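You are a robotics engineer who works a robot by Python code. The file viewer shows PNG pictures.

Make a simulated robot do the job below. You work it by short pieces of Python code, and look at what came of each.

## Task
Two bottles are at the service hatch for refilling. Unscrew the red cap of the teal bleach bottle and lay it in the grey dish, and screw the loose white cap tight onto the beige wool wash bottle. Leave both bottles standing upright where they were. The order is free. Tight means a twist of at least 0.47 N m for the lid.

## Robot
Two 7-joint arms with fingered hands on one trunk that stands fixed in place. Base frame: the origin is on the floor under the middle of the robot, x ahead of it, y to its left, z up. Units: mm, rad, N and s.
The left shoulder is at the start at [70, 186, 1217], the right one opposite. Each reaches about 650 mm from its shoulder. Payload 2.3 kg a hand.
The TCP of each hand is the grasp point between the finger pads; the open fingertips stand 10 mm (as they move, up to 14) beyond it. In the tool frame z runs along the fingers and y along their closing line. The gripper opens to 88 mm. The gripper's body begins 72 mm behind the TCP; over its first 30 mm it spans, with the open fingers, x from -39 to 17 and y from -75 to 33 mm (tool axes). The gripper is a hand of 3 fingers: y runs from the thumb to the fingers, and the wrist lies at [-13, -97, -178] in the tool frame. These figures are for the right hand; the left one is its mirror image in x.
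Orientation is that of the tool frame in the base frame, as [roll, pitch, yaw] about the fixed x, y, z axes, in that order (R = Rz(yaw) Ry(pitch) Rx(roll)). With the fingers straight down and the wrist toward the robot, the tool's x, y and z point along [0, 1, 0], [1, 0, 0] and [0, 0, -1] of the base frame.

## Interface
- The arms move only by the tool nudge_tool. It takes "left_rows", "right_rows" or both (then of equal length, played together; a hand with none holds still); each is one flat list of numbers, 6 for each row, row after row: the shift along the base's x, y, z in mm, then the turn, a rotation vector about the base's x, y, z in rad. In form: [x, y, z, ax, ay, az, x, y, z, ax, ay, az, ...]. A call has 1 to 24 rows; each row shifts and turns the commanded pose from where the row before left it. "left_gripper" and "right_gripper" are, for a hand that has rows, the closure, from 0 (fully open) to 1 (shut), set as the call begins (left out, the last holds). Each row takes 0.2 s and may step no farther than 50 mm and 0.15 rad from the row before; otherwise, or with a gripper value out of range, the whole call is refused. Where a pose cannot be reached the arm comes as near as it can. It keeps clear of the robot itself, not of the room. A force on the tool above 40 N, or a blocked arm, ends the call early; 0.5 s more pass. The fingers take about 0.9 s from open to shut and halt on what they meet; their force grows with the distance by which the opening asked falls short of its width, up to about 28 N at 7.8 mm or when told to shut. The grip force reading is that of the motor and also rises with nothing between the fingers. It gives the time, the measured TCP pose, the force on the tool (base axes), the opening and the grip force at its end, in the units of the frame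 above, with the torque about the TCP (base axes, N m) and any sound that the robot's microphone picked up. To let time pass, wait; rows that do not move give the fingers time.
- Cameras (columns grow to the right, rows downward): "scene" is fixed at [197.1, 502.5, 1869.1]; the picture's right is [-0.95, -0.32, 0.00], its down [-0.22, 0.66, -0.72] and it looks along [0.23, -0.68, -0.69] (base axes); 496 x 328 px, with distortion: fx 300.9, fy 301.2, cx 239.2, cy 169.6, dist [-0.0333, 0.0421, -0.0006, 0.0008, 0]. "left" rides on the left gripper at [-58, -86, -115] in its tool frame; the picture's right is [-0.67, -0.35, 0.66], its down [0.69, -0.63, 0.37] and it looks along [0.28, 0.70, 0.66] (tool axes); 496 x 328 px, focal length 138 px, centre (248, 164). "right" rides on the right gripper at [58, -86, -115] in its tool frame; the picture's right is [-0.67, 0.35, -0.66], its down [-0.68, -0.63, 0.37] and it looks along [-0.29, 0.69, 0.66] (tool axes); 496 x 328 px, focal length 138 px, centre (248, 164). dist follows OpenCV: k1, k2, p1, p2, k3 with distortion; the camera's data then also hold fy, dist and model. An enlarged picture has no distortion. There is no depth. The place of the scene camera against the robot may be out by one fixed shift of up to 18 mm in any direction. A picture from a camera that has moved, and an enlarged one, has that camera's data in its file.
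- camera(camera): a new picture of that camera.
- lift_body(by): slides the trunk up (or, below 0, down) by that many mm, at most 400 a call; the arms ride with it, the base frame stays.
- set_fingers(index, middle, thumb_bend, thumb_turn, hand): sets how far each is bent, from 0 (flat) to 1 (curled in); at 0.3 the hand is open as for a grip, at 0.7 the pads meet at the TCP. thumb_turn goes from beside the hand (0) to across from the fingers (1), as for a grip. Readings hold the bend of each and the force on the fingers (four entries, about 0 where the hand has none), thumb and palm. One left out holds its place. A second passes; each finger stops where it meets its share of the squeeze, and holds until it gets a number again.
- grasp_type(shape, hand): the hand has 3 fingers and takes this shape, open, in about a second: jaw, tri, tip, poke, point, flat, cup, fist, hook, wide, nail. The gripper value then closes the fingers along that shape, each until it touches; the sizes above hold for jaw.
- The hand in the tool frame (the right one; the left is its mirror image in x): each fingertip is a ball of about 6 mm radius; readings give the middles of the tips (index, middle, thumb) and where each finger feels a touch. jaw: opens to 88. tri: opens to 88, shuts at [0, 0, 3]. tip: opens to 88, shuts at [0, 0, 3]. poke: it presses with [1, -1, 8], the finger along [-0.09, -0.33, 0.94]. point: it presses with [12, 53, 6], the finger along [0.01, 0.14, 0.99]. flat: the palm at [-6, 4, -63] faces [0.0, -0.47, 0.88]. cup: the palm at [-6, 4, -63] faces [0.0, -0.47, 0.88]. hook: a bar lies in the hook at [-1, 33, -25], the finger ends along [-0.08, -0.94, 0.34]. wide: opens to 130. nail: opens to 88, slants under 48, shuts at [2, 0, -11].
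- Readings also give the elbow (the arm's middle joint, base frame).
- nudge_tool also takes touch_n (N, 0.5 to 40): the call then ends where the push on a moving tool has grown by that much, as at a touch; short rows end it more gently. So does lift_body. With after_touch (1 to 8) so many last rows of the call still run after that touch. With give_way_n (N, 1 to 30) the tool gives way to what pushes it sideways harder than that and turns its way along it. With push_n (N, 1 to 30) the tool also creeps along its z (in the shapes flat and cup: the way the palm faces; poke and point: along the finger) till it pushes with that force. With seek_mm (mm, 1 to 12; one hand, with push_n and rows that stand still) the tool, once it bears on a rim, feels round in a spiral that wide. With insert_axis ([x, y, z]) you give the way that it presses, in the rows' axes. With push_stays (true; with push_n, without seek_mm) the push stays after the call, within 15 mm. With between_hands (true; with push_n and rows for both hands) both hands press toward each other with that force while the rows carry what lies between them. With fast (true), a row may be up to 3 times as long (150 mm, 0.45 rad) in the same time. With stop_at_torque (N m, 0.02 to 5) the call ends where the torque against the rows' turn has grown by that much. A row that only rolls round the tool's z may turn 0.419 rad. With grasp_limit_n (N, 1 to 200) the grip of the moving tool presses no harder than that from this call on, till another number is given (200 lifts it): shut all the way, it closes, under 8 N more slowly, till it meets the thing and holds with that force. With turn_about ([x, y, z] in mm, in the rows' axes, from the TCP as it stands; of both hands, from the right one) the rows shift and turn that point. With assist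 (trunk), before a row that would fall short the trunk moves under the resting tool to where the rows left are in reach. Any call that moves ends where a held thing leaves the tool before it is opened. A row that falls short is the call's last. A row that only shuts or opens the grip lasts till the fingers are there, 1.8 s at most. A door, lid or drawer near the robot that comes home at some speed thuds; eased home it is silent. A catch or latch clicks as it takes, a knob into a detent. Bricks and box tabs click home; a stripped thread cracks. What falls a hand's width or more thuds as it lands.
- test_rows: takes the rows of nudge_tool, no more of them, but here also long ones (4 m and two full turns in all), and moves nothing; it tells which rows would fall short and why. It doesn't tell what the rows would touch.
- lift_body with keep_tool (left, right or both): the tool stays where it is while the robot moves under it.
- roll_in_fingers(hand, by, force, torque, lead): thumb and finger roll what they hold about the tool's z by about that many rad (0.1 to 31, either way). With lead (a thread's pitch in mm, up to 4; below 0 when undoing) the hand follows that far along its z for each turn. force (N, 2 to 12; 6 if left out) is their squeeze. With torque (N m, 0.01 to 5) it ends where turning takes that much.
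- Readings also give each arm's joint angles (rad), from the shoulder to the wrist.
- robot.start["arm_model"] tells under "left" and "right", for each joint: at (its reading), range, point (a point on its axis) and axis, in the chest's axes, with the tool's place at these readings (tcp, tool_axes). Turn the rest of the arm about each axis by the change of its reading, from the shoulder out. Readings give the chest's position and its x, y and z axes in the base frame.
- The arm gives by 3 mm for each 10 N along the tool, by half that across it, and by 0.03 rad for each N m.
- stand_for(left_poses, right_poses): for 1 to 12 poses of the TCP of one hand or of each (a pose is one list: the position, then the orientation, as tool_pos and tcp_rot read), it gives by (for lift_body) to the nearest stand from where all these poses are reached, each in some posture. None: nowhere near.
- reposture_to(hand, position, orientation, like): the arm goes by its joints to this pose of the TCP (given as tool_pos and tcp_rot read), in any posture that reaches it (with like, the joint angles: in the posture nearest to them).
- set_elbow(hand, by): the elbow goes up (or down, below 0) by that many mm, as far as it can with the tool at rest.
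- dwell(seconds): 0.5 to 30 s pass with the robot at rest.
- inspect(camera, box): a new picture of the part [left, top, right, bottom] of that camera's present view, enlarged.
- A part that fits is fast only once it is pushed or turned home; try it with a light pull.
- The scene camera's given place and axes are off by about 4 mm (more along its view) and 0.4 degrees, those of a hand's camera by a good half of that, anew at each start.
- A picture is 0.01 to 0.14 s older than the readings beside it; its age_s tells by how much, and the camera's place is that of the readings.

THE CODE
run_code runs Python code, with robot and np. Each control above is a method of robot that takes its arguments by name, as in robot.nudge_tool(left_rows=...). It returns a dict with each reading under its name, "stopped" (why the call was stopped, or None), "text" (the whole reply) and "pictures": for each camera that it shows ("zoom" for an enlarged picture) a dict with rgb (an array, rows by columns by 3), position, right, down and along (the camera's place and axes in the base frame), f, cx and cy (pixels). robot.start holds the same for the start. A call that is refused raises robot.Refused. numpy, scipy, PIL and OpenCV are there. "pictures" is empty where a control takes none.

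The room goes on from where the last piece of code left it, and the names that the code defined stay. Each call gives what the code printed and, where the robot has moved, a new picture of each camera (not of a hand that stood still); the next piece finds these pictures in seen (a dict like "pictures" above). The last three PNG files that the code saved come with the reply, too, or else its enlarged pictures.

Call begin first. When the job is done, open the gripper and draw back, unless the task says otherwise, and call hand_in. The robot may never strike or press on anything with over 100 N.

Request:
begin()

```text
The code runs in /workdir/runs/start0.
time: 0.0
left_tool_pos: [325.1, 147.6, 1429.5]
left_tcp_rot: [-3.139, 0.001, 1.571]
left_wrist_force: [-0.1, -0.4, -0.8]
left_ft_torque: [-0.02, -0.01, -0.02]
left_finger_gap: 87.7
left_grasp_force: 0.0
left_shape: jaw
left_bend: [0.3, 0.3, 0.3, 0.97]
left_finger forces: [0.1, 0.1, 0.1, 0.0, 0.0, 0.0]
left_fingertips: [[-4.8, 48.6, 2.1], [9.7, 50.3, 3.3], [-0.5, -49.4, 0.8]]
left_joint angles: [2.822, 0.342, 1.438, 0.843, 1.962, 1.998, -2.594]
left_elbow: [142.7, 240.1, 1426.0]
right_tool_pos: [328.8, -189.4, 1402.1]
right_tcp_rot: [-3.139, 0.0, 1.571]
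right_wrist_force: [-0.9, 0.2, -0.4]
right_ft_torque: [-0.01, -0.03, -0.01]
right_finger_gap: 87.4
right_grasp_force: 0.0
right_shape: jaw
right_bend: [0.3, 0.3, 0.3, 0.97]
right_finger forces: [0.0, 0.1, 0.0, 0.0, 0.0, 0.0]
right_fingertips: [[5.4, 49.1, 2.7], [-9.1, 49.8, 2.7], [0.1, -49.7, 1.5]]
right_joint angles: [2.967, 0.525, 1.098, 1.119, -0.977, -1.803, 0.51]
right_elbow: [116.7, -284.1, 1418.3]
trunk travel left (down, up): [-775.0, 65.0]
chest position: [3.7, -0.3, 1217.8]
chest axes: [[1.0, -0.0004, -0.0029], [0.0004, 1.0, 0.0004], [0.0029, -0.0004, 1.0]]
at 0 s; pictures: scene, right, left
```

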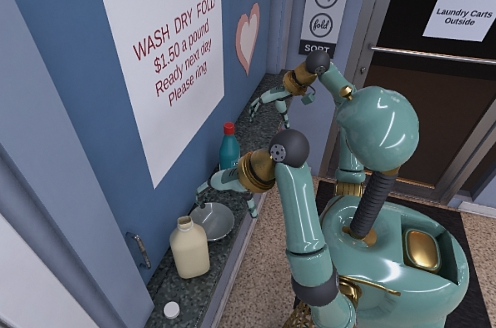

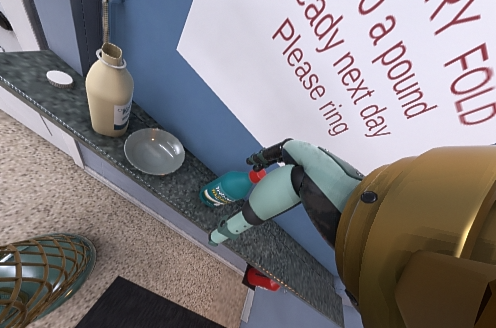

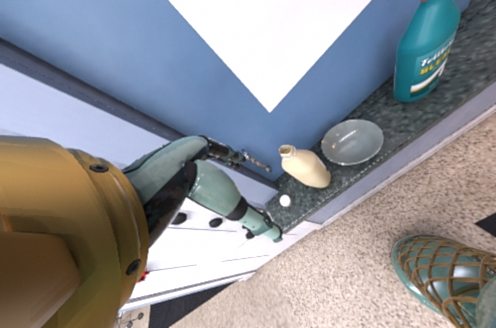

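```python
print(robot.start.keys())
for k,v in robot.start['pictures'].items():
    print(k,{a:(np.round(b,4).tolist() if not isinstance(b,str) else b) for a,b in v.items() if a!='rgb'})
print(robot.start['arm_model'])
z1=robot.inspect(camera='scene',box=[130,190,280,328])
z2=robot.inspect(camera='scene',box=[180,100,290,200])
z3=robot.inspect(camera='right',box=[30,20,200,190])
print(z1['text'])
print({a:b for a,b in z1['pictures']['zoom'].items() if a!='rgb'}, z1['pictures']['zoom']['rgb'].shape)
```

```text
dict_keys(['stopped', 'text', 'time', 'left_tool_pos', 'left_tcp_rot', 'left_wrist_force', 'left_ft_torque', 'left_finger_gap', 'left_grasp_force', 'left_shape', 'left_bend', 'left_finger forces', 'left_fingertips', 'left_joint angles', 'left_elbow', 'right_tool_pos', 'right_tcp_rot', 'right_wrist_force', 'right_ft_torque', 'right_finger_gap', 'right_grasp_force', 'right_shape', 'right_bend', 'right_finger forces', 'right_fingertips', 'right_joint angles', 'right_elbow', 'trunk travel left (down, up)', 'chest position', 'chest axes', 'pictures', 'arm_model'])
scene {'position': [197.1, 502.5, 1869.1], 'right': [-0.9476, -0.3194, 0.0], 'down': [-0.2213, 0.6565, -0.7211], 'along': [0.2303, -0.6833, -0.6928], 'f': 300.9, 'cx': 239.2, 'cy': 169.6, 'fy': 301.2, 'dist': [-0.0333, 0.0421, -0.0006, 0.0008, 0.0], 'model': 'radial', 'age_s': 0.031}
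right {'position': [242.9, -129.8, 1518.4], 'right': [0.3497, -0.6706, 0.6543], 'down': [-0.6294, -0.6855, -0.3661], 'along': [0.694, -0.2837, -0.6617], 'f': 137.9, 'cx': 248.0, 'cy': 164.0, 'age_s': 0.024}
left {'position': [238.2, 90.2, 1544.1], 'right': [-0.3501, -0.6698, -0.6549], 'down': [-0.6295, 0.6859, -0.3651], 'along': [0.6937, 0.2844, -0.6617], 'f': 137.9, 'cx': 248.0, 'cy': 164.0, 'age_s': 0.046}
{'left': {'at': [2.82237, 0.34139, 1.43745, 0.8423, 1.96192, 1.99893, -2.59373], 'range': [[-1.15192, 2.96706], [-0.40143, 2.56563], [-2.56563, 2.56563], [0.03491, 2.51327], [-2.86234, 2.86234], [-2.00713, 2.00713], [-3.00197, 3.00197]], 'point': [[66.4, 132.7, -0.1], [66.4, 186.5, -0.2], [86.5, 209.5, 61.3], [138.8, 241.7, 211.0], [165.1, 229.7, 276.3], [217.7, 161.7, 391.3], [251.0, 161.7, 347.6]], 'axis': [[0.0, -1.0, 0.0004], [-0.9504, 0.0001, 0.311], [-0.2931, -0.3352, -0.8954], [0.9281, 0.1251, -0.3506], [-0.3664, 0.4736, -0.8009], [0.4147, 0.8537, 0.3151], [-0.6057, 0.0005, 0.7957]], 'slides': [False, False, False, False, False, False, False], 'tcp': [315.4, 148.9, 214.0], 'tool_axes': [[0.0003, 1.0, -0.0004], [1.0, -0.0003, 0.0048], [0.0048, -0.0004, -1.0]]}, 'right': {'at': [2.96776, 0.52447, 1.09694, 1.11876, -0.97826, -1.8031, 0.50911], 'range': [[-1.15192, 2.96706], [-0.40143, 2.56563], [-2.56563, 2.56563], [0.03491, 2.51327], [-2.86234, 2.86234], [-2.00713, 2.00713], [-3.00197, 3.00197]], 'point': [[66.4, -131.7, 0.0], [66.4, -185.4, 0.0], [76.5, -219.8, 58.6], [112.2, -282.2, 203.5], [146.3, -268.2, 264.7], [223.4, -200.1, 364.9], [256.7, -200.1, 321.1]], 'axis': [[0.0, -1.0, 0.0004], [0.9854, -0.0001, -0.17], [0.1472, -0.5004, 0.8532], [-0.838, 0.3951, 0.3763], [0.5369, 0.4744, 0.6976], [0.3875, -0.8732, 0.2956], [0.6057, -0.0006, -0.7957]], 'slides':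 [False, False, False, False, False, False, False], 'tcp': [321.1, -187.5, 187.5], 'tool_axes': [[0.0004, 1.0, -0.0005], [1.0, -0.0004, 0.0049], [0.0049, -0.0005, -1.0]]}}
2.33 times; it has an f, cx and cy of its own
{'position': array([ 197.1,  502.5, 1869.1]), 'right': array([-0.9476, -0.3194,  0.    ]), 'down': array([-0.2213,  0.6565, -0.7211]), 'along': array([ 0.2303, -0.6833, -0.6928]), 'f': 701.2, 'cx': 328.4, 'cy': -47.7, 'age_s': 0.031} (324, 496, 3)
at 0 s; pictures: 002_zoom.png, 003_zoom.png, 004_zoom.png
```

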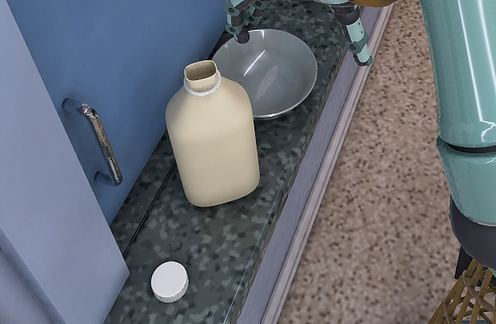

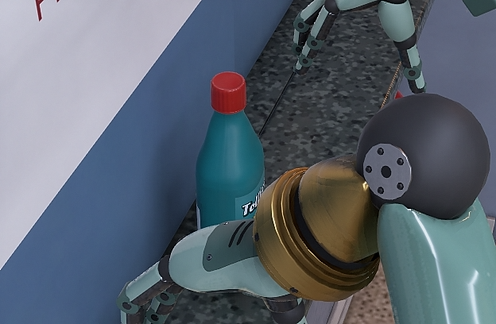

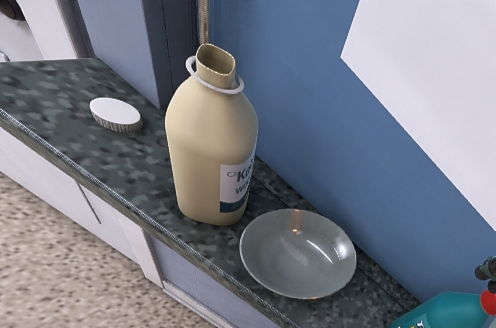

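```python
import cv2
from scipy.spatial.transform import Rotation as Rot
from PIL import Image
np.set_printoptions(precision=3,suppress=True,linewidth=160)
def ray(p,u,v):
    fy=p.get('fy',p['f'])
    x=(u-p['cx'])/p['f']; y=(v-p['cy'])/fy
    if 'dist' in p:
        K=np.array([[p['f'],0,p['cx']],[0,fy,p['cy']],[0,0,1]])
        x,y=cv2.undistortPoints(np.array([[[u,v]]],float),K,np.array(p['dist'],float))[0,0]
    d=np.array(p['right'])*x+np.array(p['down'])*y+np.array(p['along'])
    return np.array(p['position'],float),d/np.linalg.norm(d)
def tri(obs):
    A=np.zeros((3,3));b=np.zeros(3);rs=[ray(*o) for o in obs]
    for o,d in rs:
        M=np.eye(3)-np.outer(d,d);A+=M;b+=M@o
    X=np.linalg.solve(A,b)
    return X,[round(float(np.linalg.norm(np.cross(X-o,d))),1) for o,d in rs]
def onz(p,u,v,z):
    o,d=ray(p,u,v);return o+d*(z-o[2])/d[2]
def proj(p,X):
    X=np.asarray(X,float)-np.array(p['position']);z=X@np.array(p['along'])
    x=X@np.array(p['right'])/z;y=X@np.array(p['down'])/z
    if 'dist' in p:
        k1,k2,p1,p2,k3=p['dist'];r2=x*x+y*y;s=1+k1*r2+k2*r2*r2
        x,y=x*s+2*p1*x*y+p2*(r2+2*x*x),y*s+p1*(r2+2*y*y)+2*p2*x*y
    return np.stack([p['cx']+p['f']*x,p['cy']+p.get('fy',p['f'])*y],-1)
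def zoom(cam,box):
    return robot.inspect(camera=cam,box=[int(b) for b in box])['pictures']['zoom']
def zoomat(cam,X,w=83,p=None):
    if p is None: p=robot.camera(camera=cam)['pictures'][cam]
    u,v=proj(p,X);h=w*328/496
    l=int(np.clip(u-w/2,0,496-w));t=int(np.clip(v-h/2,0,328-h))
    return zoom(cam,[l,t,l+w,t+round(h)])
def save(p,name,s=2):
    im=Image.fromarray(np.asarray(p['rgb'] if isinstance(p,dict) else p).astype(np.uint8))
    im.resize((im.width*s,im.height*s),Image.BICUBIC).save(name)
S0=robot.start['pictures']
print('white cap',tri([(S0['scene'],171.5,309),(S0['right'],60,77),(S0['left'],285,200.5)]))
print('beige top',tri([(S0['scene'],184,219.5),(S0['right'],111,49),(S0['left'],286,150)]))
print('dish',tri([(S0['scene'],211,221),(S0['right'],154,151),(S0['left'],352,142)]))
print('red',tri([(S0['scene'],229,125),(S0['right'],263,173)]))
a=zoom('scene',[143,200,226,255]);b=zoom('right',[70,30,153,85]);c=zoom('left',[260,125,343,180])
```

```text
white cap (array([ 471.503,  252.945, 1036.212]), [3.7, 6.5, 7.4])
beige top (array([ 470.662,  110.189, 1259.26 ]), [5.7, 6.4, 9.4])
dish (array([ 466.24 ,  -36.889, 1069.179]), [10.9, 10.1, 15.1])
red (array([ 498.04 , -276.899, 1283.375]), [6.9, 6.9])
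at 0 s; pictures: 005_zoom.png, 006_zoom.png, 007_zoom.png
```

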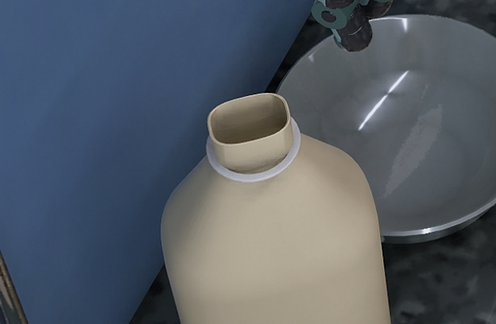

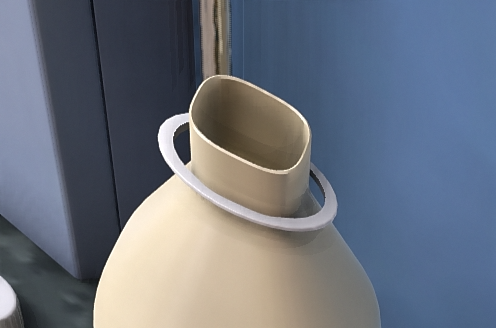

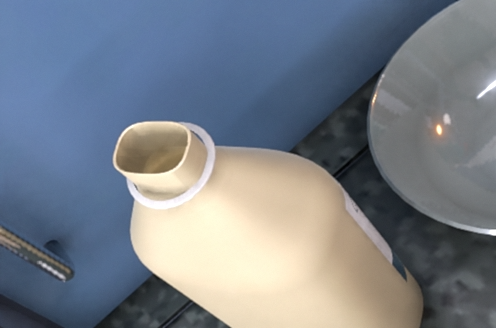

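```python
zb_r,zb_l,zb_s=b,c,a
print('beige top',tri([(zb_r,250,124),(zb_l,152,148)]),tri([(zb_r,250,124),(zb_l,152,148),(zb_s,249,119)]))
wc_r=zoom('right',[20,50,103,105]);wc_l=zoom('left',[245,172,328,227]);wc_s=zoom('scene',[130,273,213,328])
```

```text
beige top (array([ 457.733,  101.021, 1273.506]), [3.4, 3.4]) (array([ 471.399,  110.154, 1257.054]), [5.9, 9.2, 5.2])
at 0 s; pictures: 008_zoom.png, 009_zoom.png, 010_zoom.png
```

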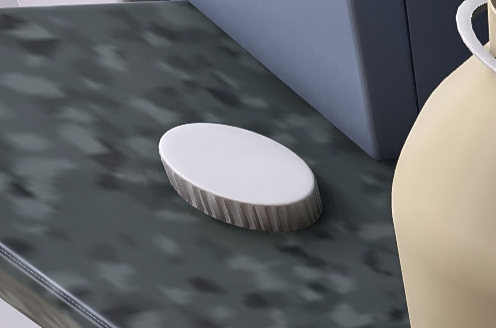

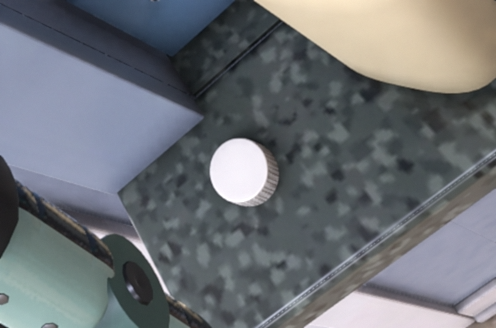

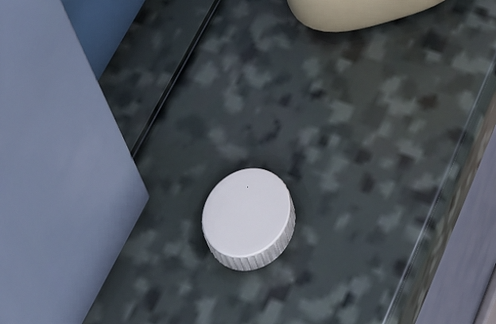

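```python
print('wcap top',tri([(wc_r,238,164),(wc_l,238,170)]),tri([(wc_r,238,164),(wc_l,238,170),(wc_s,246,212)]))
print('corner',tri([(wc_r,377,160),(wc_l,203,117)]),tri([(wc_r,377,160),(wc_l,203,117),(wc_s,148,198)]))
print('poster corner',tri([(S0['right'],177,49),(S0['left'],270,112)]),tri([(S0['right'],177,49),(S0['left'],270,112),(S0['scene'],154.5,188)]))
AM=robot.start['arm_model']
def fk(h,q,full=False):
    m=AM[h];R=np.eye(3);t=np.zeros(3);pts=[];axs=[]
    for i in range(7):
        a=np.array(m['axis'][i]);a=a/np.linalg.norm(a);p=np.array(m['point'][i])
        pts.append(R@p+t);axs.append(R@a)
        Ri=Rot.from_rotvec(a*(q[i]-m['at'][i])).as_matrix()
        t=R@(p-Ri@p)+t;R=R@Ri
    P=R@np.array(m['tcp'])+t;RR=R@np.array(m['tool_axes']).T
    return (P,RR,np.array(pts),np.array(axs)) if full else (P,RR)
st=robot.start
for h in('left','right'):
    P,RR=fk(h,st[h+'_joint angles']);C=np.array(st['chest axes']).T
    print(h,C@P+st['chest position'],st[h+'_tool_pos'],Rot.from_matrix(C@RR).as_euler('xyz'))
d_r=zoom('right',[190,150,290,216]);d_l=zoom('left',[370,0,496,110]);d_s=zoom('scene',[190,110,273,165])
```

```text
wcap top (array([ 458.498,  238.424, 1060.563]), [3.9, 3.9]) (array([ 471.892,  253.318, 1035.193]), [7.2, 7.1, 4.0])
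corner (array([ 510.402,  243.208, 1045.055]), [3.9, 3.9]) (array([ 525.422,  257.809, 1019.81 ]), [6.6, 7.2, 3.2])
poster corner (array([ 557.128,   60.661, 1311.847]), [2.6, 2.6]) (array([ 573.722,   67.257, 1298.783]), [3.9, 9.0, 6.0])
left [ 319.913  148.326 1430.928] [325.1, 147.6, 1429.5] [3.139 0.    1.569]
right [ 325.21  -187.666 1404.162] [328.8, -189.4, 1402.1] [ 3.14  -0.002  1.571]
at 0 s; pictures: 011_zoom.png, 012_zoom.png, 013_zoom.png
```

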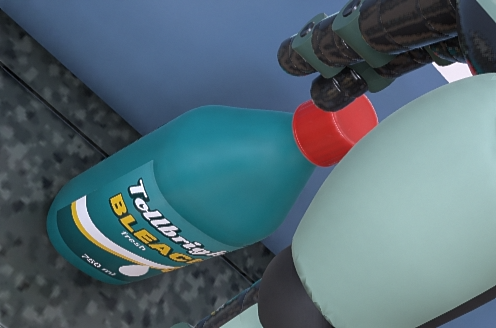

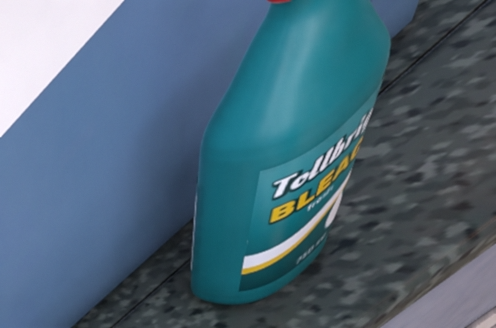

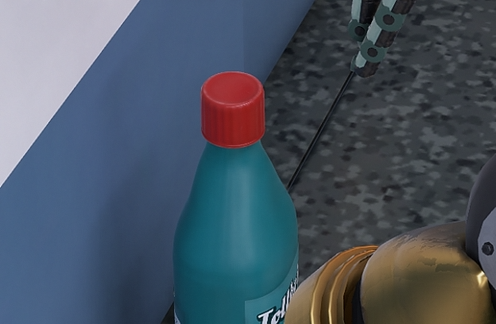

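```python
last=robot.start
def upd(r):
    global last
    if 'left_tool_pos' in r or 'right_tool_pos' in r:
        last={**last,**r}
    return r
def pose(h,r=None):
    r=r or last
    return np.array(r[h+'_tool_pos'],float),Rot.from_euler('xyz',r[h+'_tcp_rot']).as_matrix()
def Rz(a): return Rot.from_rotvec([0,0,a]).as_matrix()
def Ry(a): return Rot.from_rotvec([0,a,0]).as_matrix()
def Rx(a): return Rot.from_rotvec([a,0,0]).as_matrix()
RD=np.array([[0,1,0],[1,0,0],[0,0,-1.]]).T
def eul(R): return Rot.from_matrix(R).as_euler('xyz').tolist()
def mkrows(P0,R0,P1,R1,step=30,astep=0.12,n=None):
    d=np.asarray(P1,float)-P0;w=Rot.from_matrix(R1@R0.T).as_rotvec()
    n=n or max(1,int(np.ceil(max(np.linalg.norm(d)/step,np.linalg.norm(w)/astep))))
    return [list(np.r_[d/n,w/n]) for _ in range(n)]
def flat(rows): return [float(x) for r in rows for x in r]
def show(r,hs=('left','right')):
    print('t',r.get('time'),'stopped:',r.get('stopped'),'chest',r.get('chest position'), 'sound' , r.get('sound'))
    for h in hs:
        if h+'_tool_pos' in r:
            print(' ',h,r[h+'_tool_pos'],r[h+'_tcp_rot'],'F',r[h+'_wrist_force'],'T',r[h+'_ft_torque'],'gap',r[h+'_finger_gap'],'gf',r[h+'_grasp_force'],'ff',r[h+'_finger forces'],'q',np.round(r[h+'_joint angles'],2).tolist())
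def go(h,P=None,R=None,step=30,astep=0.12,grip=None,quiet=False,**kw):
    P0,R0=pose(h)
    P=P0 if P is None else P;R=R0 if R is None else R
    rows=mkrows(P0,R0,P,R,step,astep)
    while rows:
        a={h+'_rows':flat(rows[:24])};rows=rows[24:]
        if grip is not None:a[h+'_gripper']=grip
        r=upd(robot.nudge_tool(**a,**kw))
        if r['stopped']:break
    if not quiet or r['stopped']:show(r,(h,))
    return r
def test(h,P,R,n=None):
    P0,R0=pose(h)
    rows=mkrows(P0,R0,P,R,n=n)
    if len(rows)>24: rows=mkrows(P0,R0,P,R,n=24)
    return robot.test_rows(**{h+'_rows':flat(rows)})['text']
views=[]
def snap(h):
    r=robot.camera(camera=h);p=r['pictures'][h];p['cam']=h
    return p
for k in('left','right','scene'):
    p=dict(S0[k]);p['cam']=k
    if k!='scene':p['tool']=pose(k,robot.start)
    views.append(p)
r=upd(robot.lift_body(by=60,keep_tool='both'));print(r['text'])
r=robot.camera(camera='left');print(r['text'],r.keys())
```

```text
time: 1.7
left_tool_pos: [325.0, 147.5, 1429.2]
left_tcp_rot: [-3.139, 0.001, 1.571]
left_wrist_force: [-0.8, 0.5, 0.1]
left_ft_torque: [-0.03, 0.01, 0.0]
left_finger_gap: 87.7
left_grasp_force: 0.1
left_shape: jaw
left_bend: [0.3, 0.3, 0.3, 0.97]
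left_finger forces: [0.0, 0.1, 0.0, 0.0, 0.1, 0.0]
left_fingertips: [[-4.8, 48.6, 2.1], [9.7, 50.3, 3.3], [-0.5, -49.4, 0.8]]
left_joint angles: [2.789, 0.593, 1.445, 1.395, 2.007, 1.845, -2.311]
left_elbow: [144.4, 293.7, 1463.1]
right_tool_pos: [328.4, -189.3, 1401.9]
right_tcp_rot: [-3.139, 0.0, 1.57]
right_wrist_force: [0.5, 0.4, -0.3]
right_ft_torque: [0.01, 0.01, 0.01]
right_finger_gap: 87.5
right_grasp_force: 0.0
right_shape: jaw
right_bend: [0.3, 0.3, 0.3, 0.97]
right_finger forces: [0.0, 0.0, 0.0, 0.0, 0.1, 0.0]
right_fingertips: [[5.4, 49.1, 2.7], [-9.1, 49.8, 2.7], [0.1, -49.7, 1.5]]
right_joint angles: [2.967, 0.738, 1.121, 1.564, -1.042, -1.669, 0.726]
right_elbow: [108.6, -323.6, 1452.4]
trunk travel left (down, up): [-835.0, 5.0]
chest position: [3.3, -0.8, 1274.8]
chest axes: [[1.0, 0.0, -0.0029], [0.0, 1.0, 0.0004], [0.0029, -0.0004, 1.0]]
taken dict_keys(['stopped', 'text', 'taken', 'pictures'])
at 2 s; pictures: scene
```

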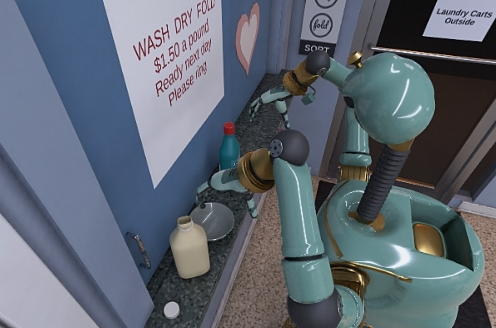

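```python
import time
def mosaic(cam,n=3):
    out=[]
    W,H=496,328
    for i in range(n):
        for j in range(n):
            box=[round(j*W/n),round(i*H/n),round((j+1)*W/n),round((i+1)*H/n)]
            out.append(zoom(cam,box))
    return out
cal=[]
def addcal(h):
    t=time.time()
    d={'cam':h,'tiles':mosaic(h),'full':snap(h)}
    if h!='scene': d['tool']=pose(h)
    cal.append(d);return time.time()-t
print(addcal('left'),addcal('right'))
for h,P,R in [('left',[350,230,1380],RD),('left',[360,60,1380],Rz(-0.5)@RD),('left',[340,200,1360],Rz(0.6)@RD),('right',[350,-300,1380],RD),('right',[350,-150,1380],Rz(0.5)@RD),('right',[350,-300,1360],Rz(-0.6)@RD)]:
    print(h,P,test(h,P,R))
```

```text
4.441997051239014 3.6920182704925537
left [350, 230, 1380] every row is in reach
left fingertips at the last pose, as now bent (base frame): [[396.0, 226.0, 1378.0], [397.0, 240.0, 1377.0], [297.0, 231.0, 1379.0]]
left [360, 60, 1380] every row is in reach
left fingertips at the last pose, as now bent (base frame): [[398.0, 33.0, 1379.0], [405.0, 45.0, 1378.0], [313.0, 85.0, 1379.0]]
left [340, 200, 1360] every row is in reach
left fingertips at the last pose, as now bent (base frame): [[380.0, 224.0, 1359.0], [373.0, 236.0, 1358.0], [296.0, 173.0, 1359.0]]
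right [350, -300, 1380] every row is in reach
right fingertips at the last pose, as now bent (base frame): [[398.0, -294.0, 1379.0], [399.0, -308.0, 1378.0], [299.0, -299.0, 1380.0]]
right [350, -150, 1380] every row is in reach
right fingertips at the last pose, as now bent (base frame): [[390.0, -121.0, 1379.0], [397.0, -133.0, 1378.0], [305.0, -173.0, 1380.0]]
right [350, -300, 1360] every row is in reach
right fingertips at the last pose, as now bent (base frame): [[393.0, -322.0, 1359.0], [385.0, -334.0, 1358.0], [308.0, -270.0, 1360.0]]
at 2 s; pictures: scene, 033_zoom.png, 034_zoom.png, 035_zoom.png
```

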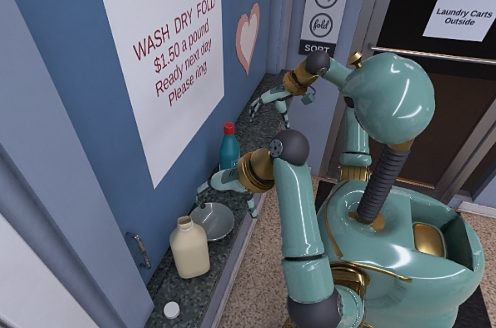

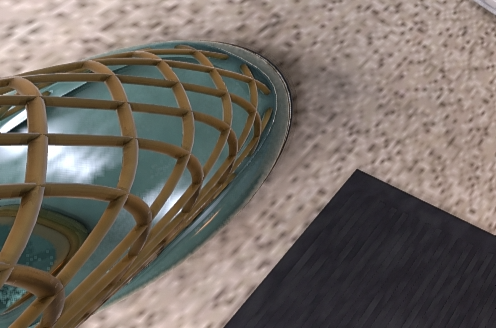

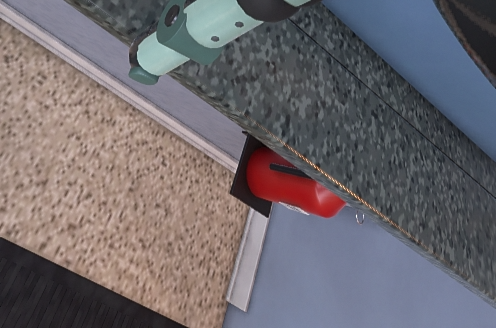

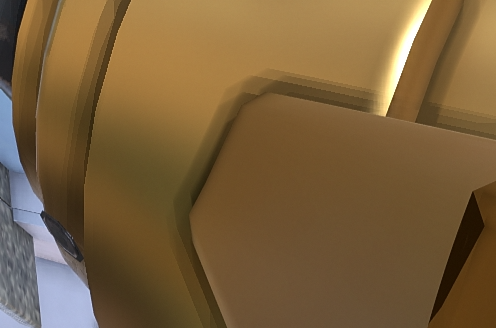

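```python
for h,P,R in [('right',[350,-300,1380],RD),('left',[360,60,1380],Rz(-0.5)@RD),('left',[350,230,1380],RD),('left',[340,200,1360],Rz(0.6)@RD),('right',[350,-150,1380],Rz(0.5)@RD),('right',[350,-300,1360],Rz(-0.6)@RD)]:
    r=go(h,P,R)
    if r['stopped']:break
    addcal(h)
addcal('scene')
for i in (2,3,6): save(cal[i]['full'],f'v{i}.png',2)
```

```text
t 2.9 stopped: None chest [3.6, -2.7, 1277.2] sound None
  right [351.6, -303.4, 1382.4] [-3.139, -0.005, 1.57] F [-0.1, 0.0, 0.8] T [-0.04, 0.02, 0.0] gap 87.5 gf 0.0 ff [0.0, 0.0, 0.0, 0.0, 0.1, 0.1] q [2.87, 1.02, 1.14, 1.45, -1.26, -1.74, 0.39]
t 4.9 stopped: None chest [4.0, -2.3, 1277.2] sound None
  left [355.9, 61.3, 1380.5] [3.138, -0.001, 1.075] F [0.3, 0.5, 0.3] T [-0.04, 0.0, 0.02] gap 87.7 gf 0.1 ff [0.0, 0.0, 0.0, 0.1, 0.0, 0.0] q [2.54, 0.54, 1.55, 1.52, 2.04, 1.51, -2.54]
t 7.1 stopped: None chest [3.2, -1.0, 1277.6] sound None
  left [350.3, 229.7, 1380.0] [-3.141, 0.005, 1.562] F [0.0, 0.6, -0.1] T [0.01, 0.01, -0.01] gap 87.7 gf 0.0 ff [0.1, 0.0, 0.1, 0.1, 0.0, 0.0] q [2.69, 0.94, 1.4, 1.61, 1.87, 1.77, -2.46]
t 9.5 stopped: None chest [3.8, -0.2, 1277.4] sound None
  left [340.4, 200.9, 1359.9] [-3.14, -0.003, 2.176] F [0.5, -0.1, 0.5] T [-0.02, 0.01, 0.02] gap 87.7 gf 0.1 ff [0.0, 0.0, 0.1, 0.0, 0.1, 0.0] q [2.76, 0.71, 1.27, 1.75, 1.85, 1.91, -1.7]
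t 11.7 stopped: None chest [4.3, 0.0, 1277.3] sound None
  right [347.9, -148.3, 1380.9] [3.14, 0.003, 2.066] F [0.4, -0.6, 0.0] T [-0.03, 0.02, 0.01] gap 87.5 gf 0.0 ff [0.0, 0.0, 0.0, 0.0, 0.0, 0.0] q [2.72, 0.79, 1.3, 1.59, -0.98, -1.5, 0.37]
t 14.7 stopped: None chest [4.5, -0.8, 1278.4] sound None
  right [348.5, -300.7, 1357.1] [3.137, -0.006, 0.974] F [-0.5, 0.4, -0.2] T [0.0, 0.02, -0.01] gap 87.5 gf 0.0 ff [0.0, 0.0, 0.0, 0.0, 0.0, 0.0] q [2.87, 0.98, 1.08, 1.7, -1.45, -1.86, 1.08]
at 15 s; pictures: scene, right, left, v2.png, v3.png, v6.png
```

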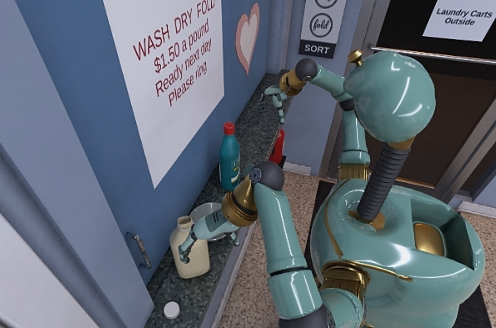

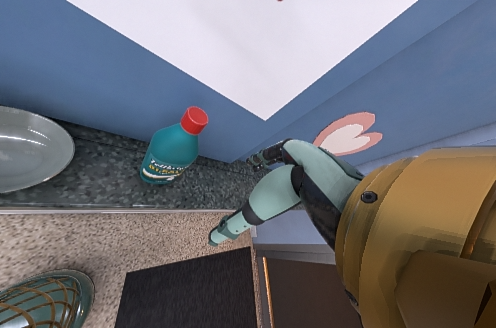

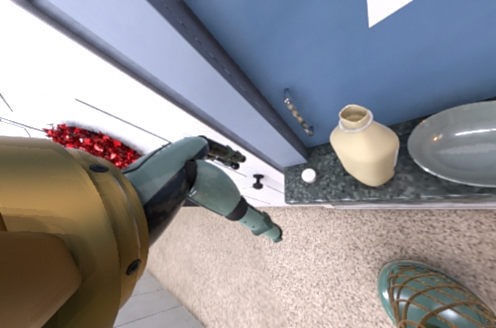

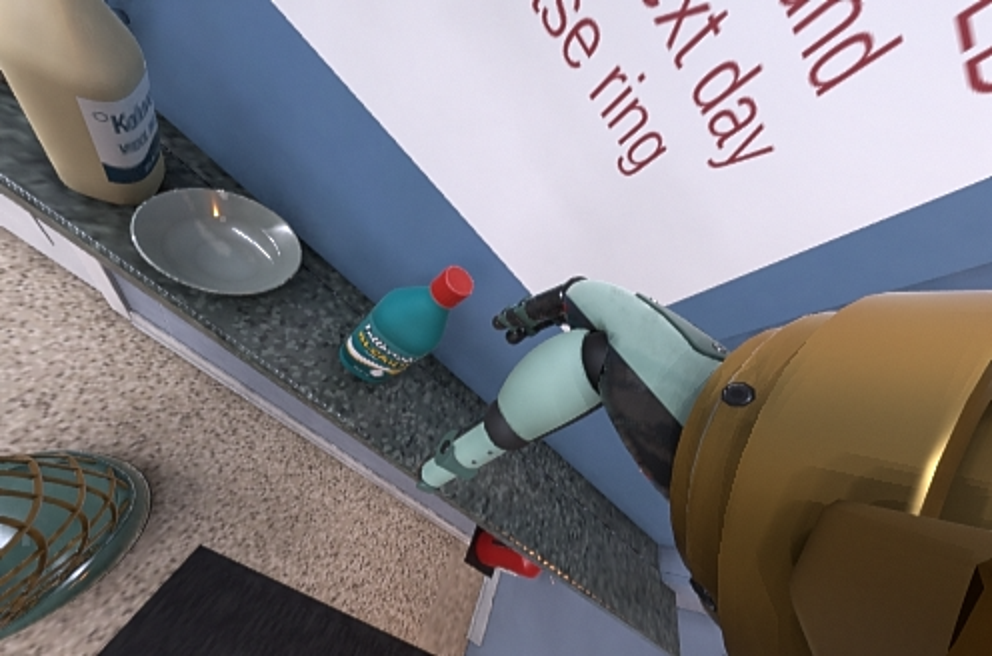

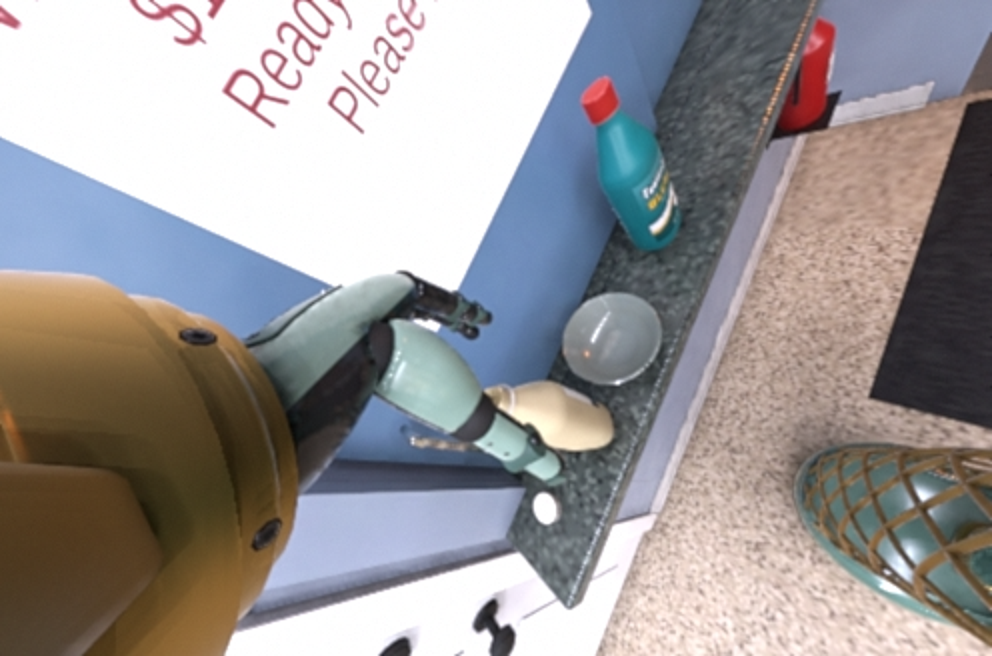

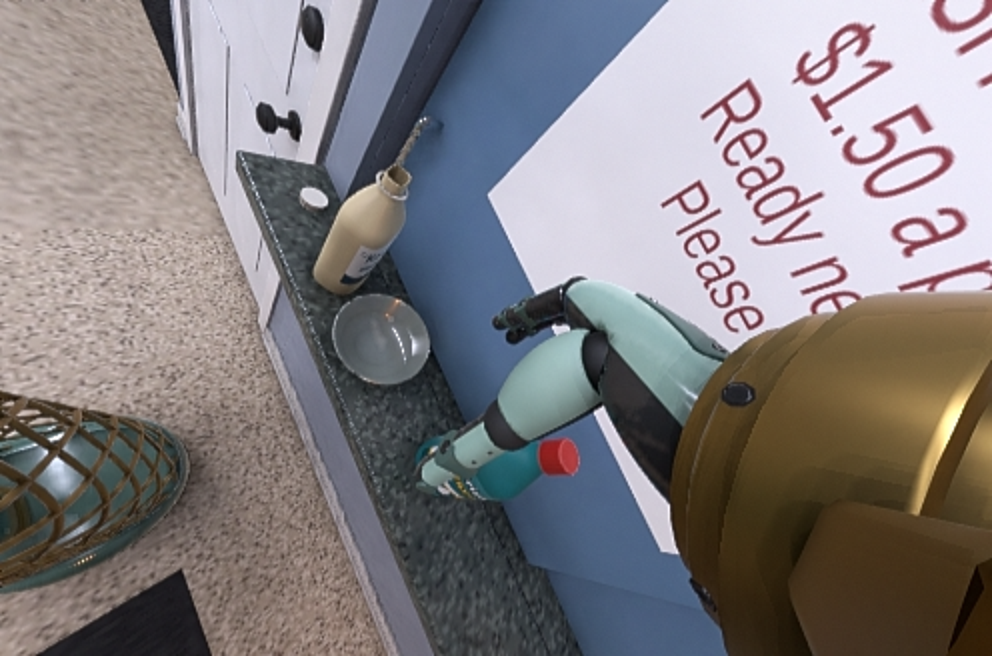

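```python
from scipy.optimize import least_squares
def warp(tiles,Xg):
    out=np.zeros(Xg.shape[:2]+(3,),np.uint8);m=np.zeros(Xg.shape[:2],bool)
    for t in tiles:
        z=(Xg-t['position'])@t['along']
        uv=proj(t,Xg).astype(np.float32);H,W=t['rgb'].shape[:2]
        ok=(z>20)&(uv[...,0]>=0)&(uv[...,0]<=W)&(uv[...,1]>=0)&(uv[...,1]<=H)
        w=cv2.remap(np.ascontiguousarray(t['rgb']).astype(np.uint8),uv[...,0]-0.5,uv[...,1]-0.5,cv2.INTER_LINEAR,borderMode=cv2.BORDER_REPLICATE)
        out[ok]=w[ok];m|=ok
    return out,m
def grid(o,a,b,na,nb):
    return np.array(o,float)+np.arange(nb)[:,None,None]*np.array(b,float)+np.arange(na)[None,:,None]*np.array(a,float)
planes={'shelf':([600,350,1025],[0,-0.8,0],[-0.8,0,0],1200,300),'wall':([570,300,1900],[0,-1,0],[0,0,-1],1000,850),'floor':([600,900,0],[0,-3,0],[-3,0,0],650,350)}
W={}
for k,pl in planes.items():
    G=grid(*pl)
    W[k]=[warp(c['tiles'],G) for c in cal]
Image.fromarray(np.vstack([w[0] for w in W['shelf'][:5]])).save('a.png')
Image.fromarray(np.vstack([w[0] for w in W['shelf'][5:]])).save('b.png')
print([ (c['cam'],c['tiles'][4]['f'],c['tiles'][4]['cx'],c['tiles'][4]['cy'],c['tiles'][4]['rgb'].shape,c['tiles'][0]['cx'],c['tiles'][0]['cy']) for c in cal[:2]])
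```

```text
[('left', 411.0, 248.0, 164.0, (328, 496, 3), 745.5, 493.0), ('right', 411.0, 248.0, 164.0, (328, 496, 3), 745.5, 493.0)]
at 15 s; pictures: a.png, b.png
```

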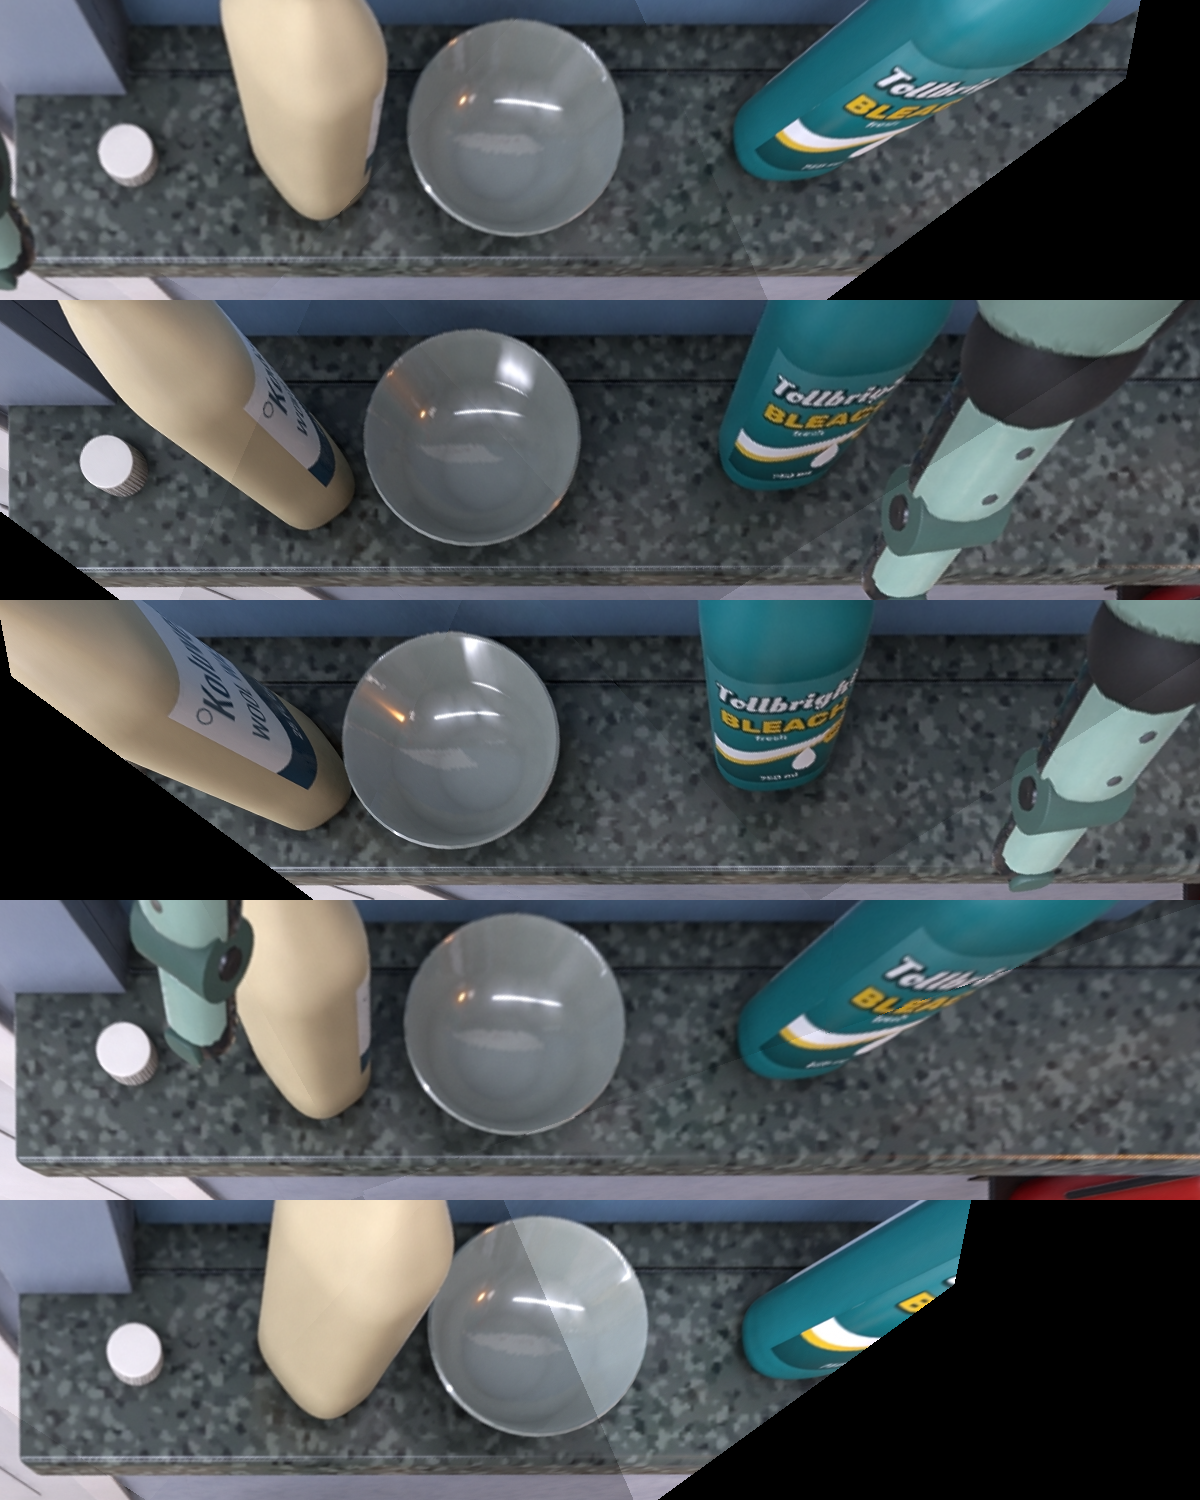

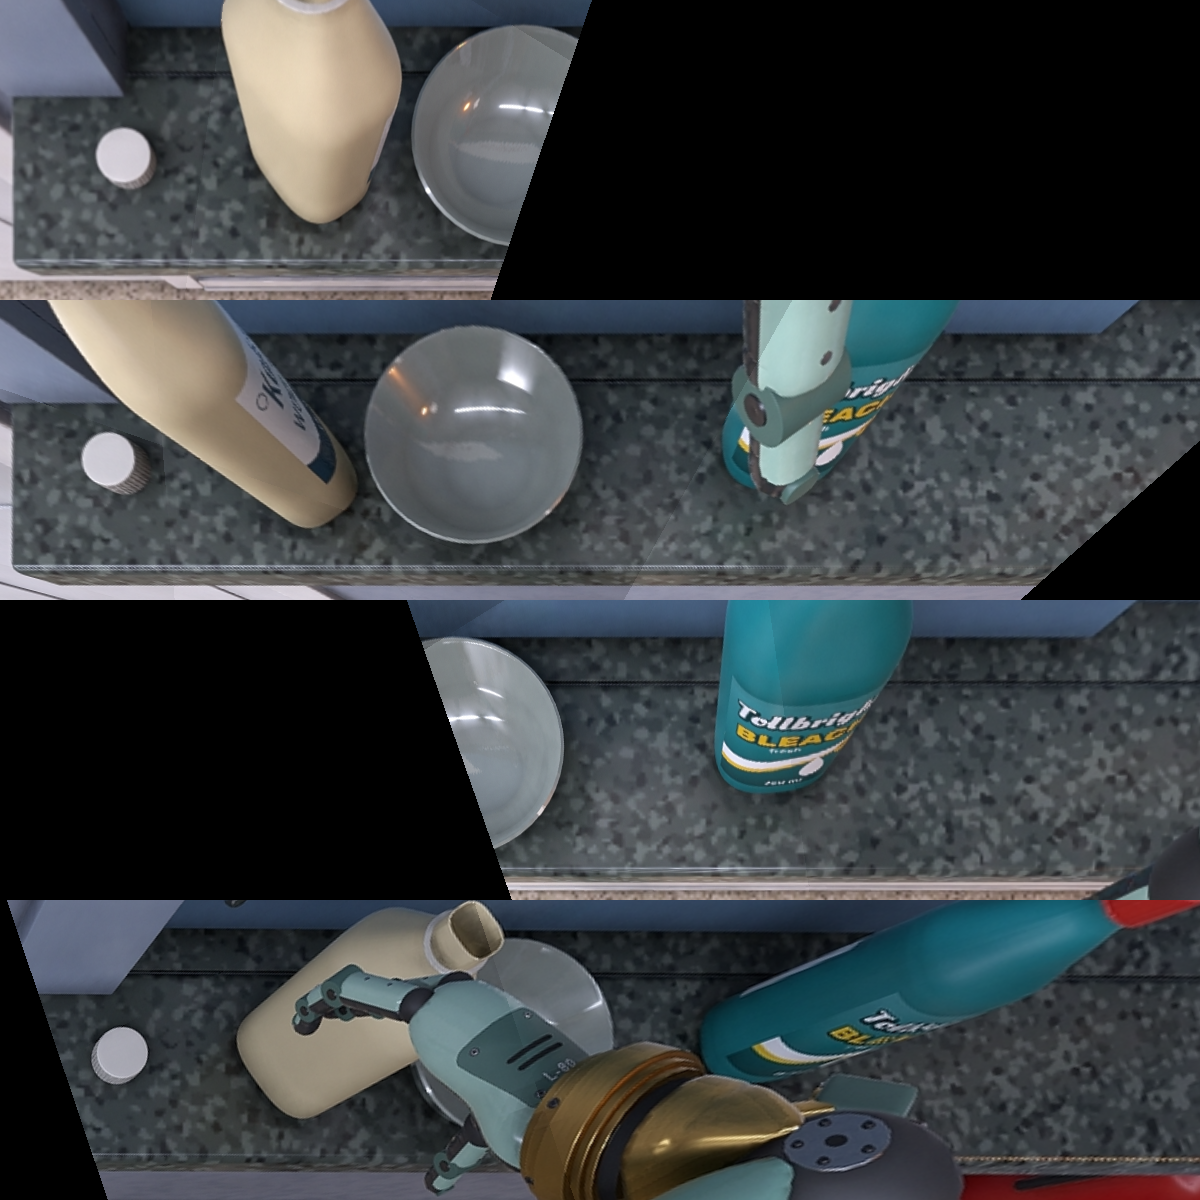

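```python
sift=cv2.SIFT_create(nfeatures=4000,contrastThreshold=0.015)
def feats(img,m):
    g=cv2.cvtColor(img,cv2.COLOR_RGB2GRAY);mm=cv2.erode(m.astype(np.uint8)*255,np.ones((9,9),np.uint8))
    kp,de=sift.detectAndCompute(g,mm)
    return np.array([k.pt for k in kp]).reshape(-1,2),de
pairs=[]
for k,pl in planes.items():
    F=[feats(*w) for w in W[k]]
    o,a,b=[np.array(x,float) for x in pl[:3]]
    for i in range(len(cal)):
        for j in range(i+1,len(cal)):
            if len(F[i][0])<10 or len(F[j][0])<10: continue
            ms=cv2.BFMatcher().knnMatch(F[i][1],F[j][1],k=2)
            g=[(m.queryIdx,m.trainIdx) for m,n in ms if m.distance<0.75*n.distance]
            if len(g)<10:continue
            g=np.array(g);A=F[i][0][g[:,0]];B=F[j][0][g[:,1]]
            ok=np.linalg.norm(A-B,axis=1)<40;A=A[ok];B=B[ok]
            if len(A)<10:continue
            Hh,inl=cv2.findHomography(A,B,cv2.RANSAC,1.5)
            if Hh is None:continue
            inl=inl[:,0]>0
            if inl.sum()<12:continue
            A=A[inl];B=B[inl]
            idx=np.random.permutation(len(A))[:60]
            XA=o+A[idx,:1]*a+A[idx,1:]*b;XB=o+B[idx,:1]*a+B[idx,1:]*b
            pairs.append((k,i,j,XA,XB))
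print([(p[0][0],p[1],p[2],len(p[3])) for p in pairs])
def camR(p): 
    M=np.array([p['right'],p['down'],p['along']]).T
    return M
CN=['left','right','scene']
def corr(p,cam,x):
    c=x[6*CN.index(cam):6*CN.index(cam)+6];M=camR(p)
    Q=M@Rot.from_rotvec(c[3:]).as_matrix()@np.linalg.inv(M)
    return np.array(p['position'])+M@c[:3],Q
def res(x):
    out=[]
    cs=[corr(c['tiles'][4],c['cam'],x) for c in cal]
    for k,i,j,XA,XB in pairs:
        ax,val={'shelf':(2,x[18]),'wall':(0,x[19]),'floor':(2,x[20])}[k]
        Ps=[];ds=[]
        for v,X in((i,XA),(j,XB)):
            o,Q=cs[v];d=(X-cal[v]['tiles'][4]['position'])@Q.T
            t=(val-o[ax])/d[:,ax];Ps.append(o+d*t[:,None]);ds.append(np.linalg.norm(d,axis=1))
        e=np.delete(Ps[0]-Ps[1],ax,1)/((ds[0]+ds[1])/2)[:,None]/0.002
        out.append(e.ravel())
    sig=np.r_[[2.5]*3,[.005]*3,[2.5]*3,[.005]*3,[12]*3,[.008]*3]
    out.append(x[:18]/sig);out.append([x[20]/3])
    return np.concatenate(out)
x0=np.r_[np.zeros(18),1025,570,0]
s=least_squares(res,x0,loss='soft_l1',x_scale=np.r_[([1]*3+[.002]*3)*3,1,1,1])
XC=s.x;print(XC[:18].reshape(3,6)*[1,1,1,57.3,57.3,57.3],XC[18:],np.sqrt(np.mean(res(x0)**2)),np.sqrt(np.mean(res(XC)**2)),np.median(abs(res(XC))))
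```

```text
[('s', 0, 1, 60), ('s', 0, 2, 60), ('s', 0, 3, 60), ('s', 0, 4, 60), ('s', 0, 5, 60), ('s', 0, 6, 60), ('s', 0, 7, 60), ('s', 0, 8, 60), ('s', 1, 2, 60), ('s', 1, 3, 60), ('s', 1, 4, 60), ('s', 1, 5, 60), ('s', 1, 6, 60), ('s', 1, 7, 60), ('s', 1, 8, 60), ('s', 2, 3, 60), ('s', 2, 4, 60), ('s', 2, 5, 21), ('s', 2, 6, 60), ('s', 2, 7, 60), ('s', 2, 8, 60), ('s', 3, 4, 60), ('s', 3, 5, 60), ('s', 3, 6, 60), ('s', 3, 7, 60), ('s', 3, 8, 60), ('s', 4, 5, 60), ('s', 4, 6, 60), ('s', 4, 7, 60), ('s', 4, 8, 60), ('s', 5, 6, 60), ('s', 5, 8, 60), ('s', 6, 7, 60), ('s', 6, 8, 60), ('s', 7, 8, 60), ('w', 1, 2, 60), ('w', 1, 3, 35), ('w', 1, 6, 60), ('w', 1, 8, 60), ('w', 2, 8, 24), ('w', 3, 6, 57), ('w', 3, 8, 45), ('w', 6, 8, 60), ('f', 0, 1, 60), ('f', 0, 2, 60), ('f', 0, 3, 60), ('f', 0, 4, 60), ('f', 0, 5, 60), ('f', 0, 6, 60), ('f', 0, 7, 60), ('f', 0, 8, 60), ('f', 1, 2, 60), ('f', 1, 3, 60), ('f', 1, 4, 60), ('f', 1, 5, 60), ('f', 1, 6, 60), ('f', 1, 7, 60), ('f', 1, 8, 60), ('f', 2, 3, 60), ('f', 2, 4, 60), ('f', 2, 5, 60), ('f', 2, 6, 60), ('f', 2, 7, 60), ('f', 2, 8, 60), ('f', 3, 4, 60), ('f', 3, 5, 60), ('f', 3, 6, 60), ('f', 3, 7, 60), ('f', 3, 8, 60), ('f', 4, 5, 60), ('f', 4, 6, 60), ('f', 4, 7, 60), ('f', 4, 8, 60), ('f', 5, 6, 60), ('f', 5, 7, 60), ('f', 5, 8, 60), ('f', 6, 7, 60), ('f', 6, 8, 60), ('f', 7, 8, 60)]
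[[ 0.96   2.552 -0.151  0.052  0.282  0.078]
 [ 2.042 -1.936  0.245 -0.041  0.112  0.11 ]
 [10.242 -8.137  7.678  0.676  0.254 -0.276]] [1043.856  559.608    3.305] 6.4196261147733065 0.6421419580549796 0.4105131266409176
at 15 s; pictures: none, as the robot has not moved
```

```python
def fix(p,cam):
    o,Q=corr(p,cam,XC);q=dict(p);q['position']=o
    for k in('right','down','along'):q[k]=Q@np.array(p[k])
    return q
for c in cal: c['ft']=[fix(t,c['cam']) for t in c['tiles']]
print('beige top',tri([(fix(zb_r,'right'),250,124),(fix(zb_l,'left'),152,148),(fix(zb_s,'scene'),249,119)]))
print('wcap top',tri([(fix(wc_r,'right'),238,164),(fix(wc_l,'left'),238,170),(fix(wc_s,'scene'),246,212)]))
print('corner',tri([(fix(wc_r,'right'),377,160),(fix(wc_l,'left'),203,117),(fix(wc_s,'scene'),148,198)]))
from PIL import ImageDraw
def topview(tiles,C,half=40,res=0.25,tick=10):
    n=int(2*half/res)
    G=grid([C[0]+half,C[1]+half,C[2]],[0,-res,0],[-res,0,0],n,n)
    im=Image.fromarray(warp(tiles,G)[0]);d=ImageDraw.Draw(im)
    for t in np.arange(-half,half+1,tick):
        u=(half+t)/res
        for t2 in np.arange(-half,half+1,tick):
            v=(half+t2)/res;s=4 if t==0 and t2==0 else 1
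            d.line([u-s,v,u+s,v],fill=(0,255,0));d.line([u,v-s,u,v+s],fill=(0,255,0))
    return np.array(im)
def sheet(ims,name,cols=3):
    ims=list(ims)
    while len(ims)%cols: ims.append(np.zeros_like(ims[0]))
    Image.fromarray(np.vstack([np.hstack(ims[i:i+cols]) for i in range(0,len(ims),cols)])).save(name)
print('red',tri([(fix(d_s,'scene'),232,88),(fix(cal[2]['full'],'right'),229,140),(fix(cal[7]['full'],'right'),197.5,115)]))
sheet([topview(c['ft'],[490,-270,1287]) for c in cal],'a.png')
sheet([topview(c['ft'],[464,105,1264]) for c in cal],'b.png')
sheet([topview(c['ft'],[464,243,1060]) for c in cal],'c.png')
```

```text
beige top (array([ 458.97 ,  100.944, 1272.547]), [0.3, 0.7, 0.6])
wcap top (array([ 459.005,  237.723, 1060.603]), [0.4, 0.6, 0.6])
corner (array([ 510.315,  241.957, 1045.598]), [0.2, 0.3, 0.1])
red (array([ 476.095, -264.447, 1310.876]), [0.7, 1.0, 0.2])
at 15 s; pictures: a.png, b.png, c.png
```

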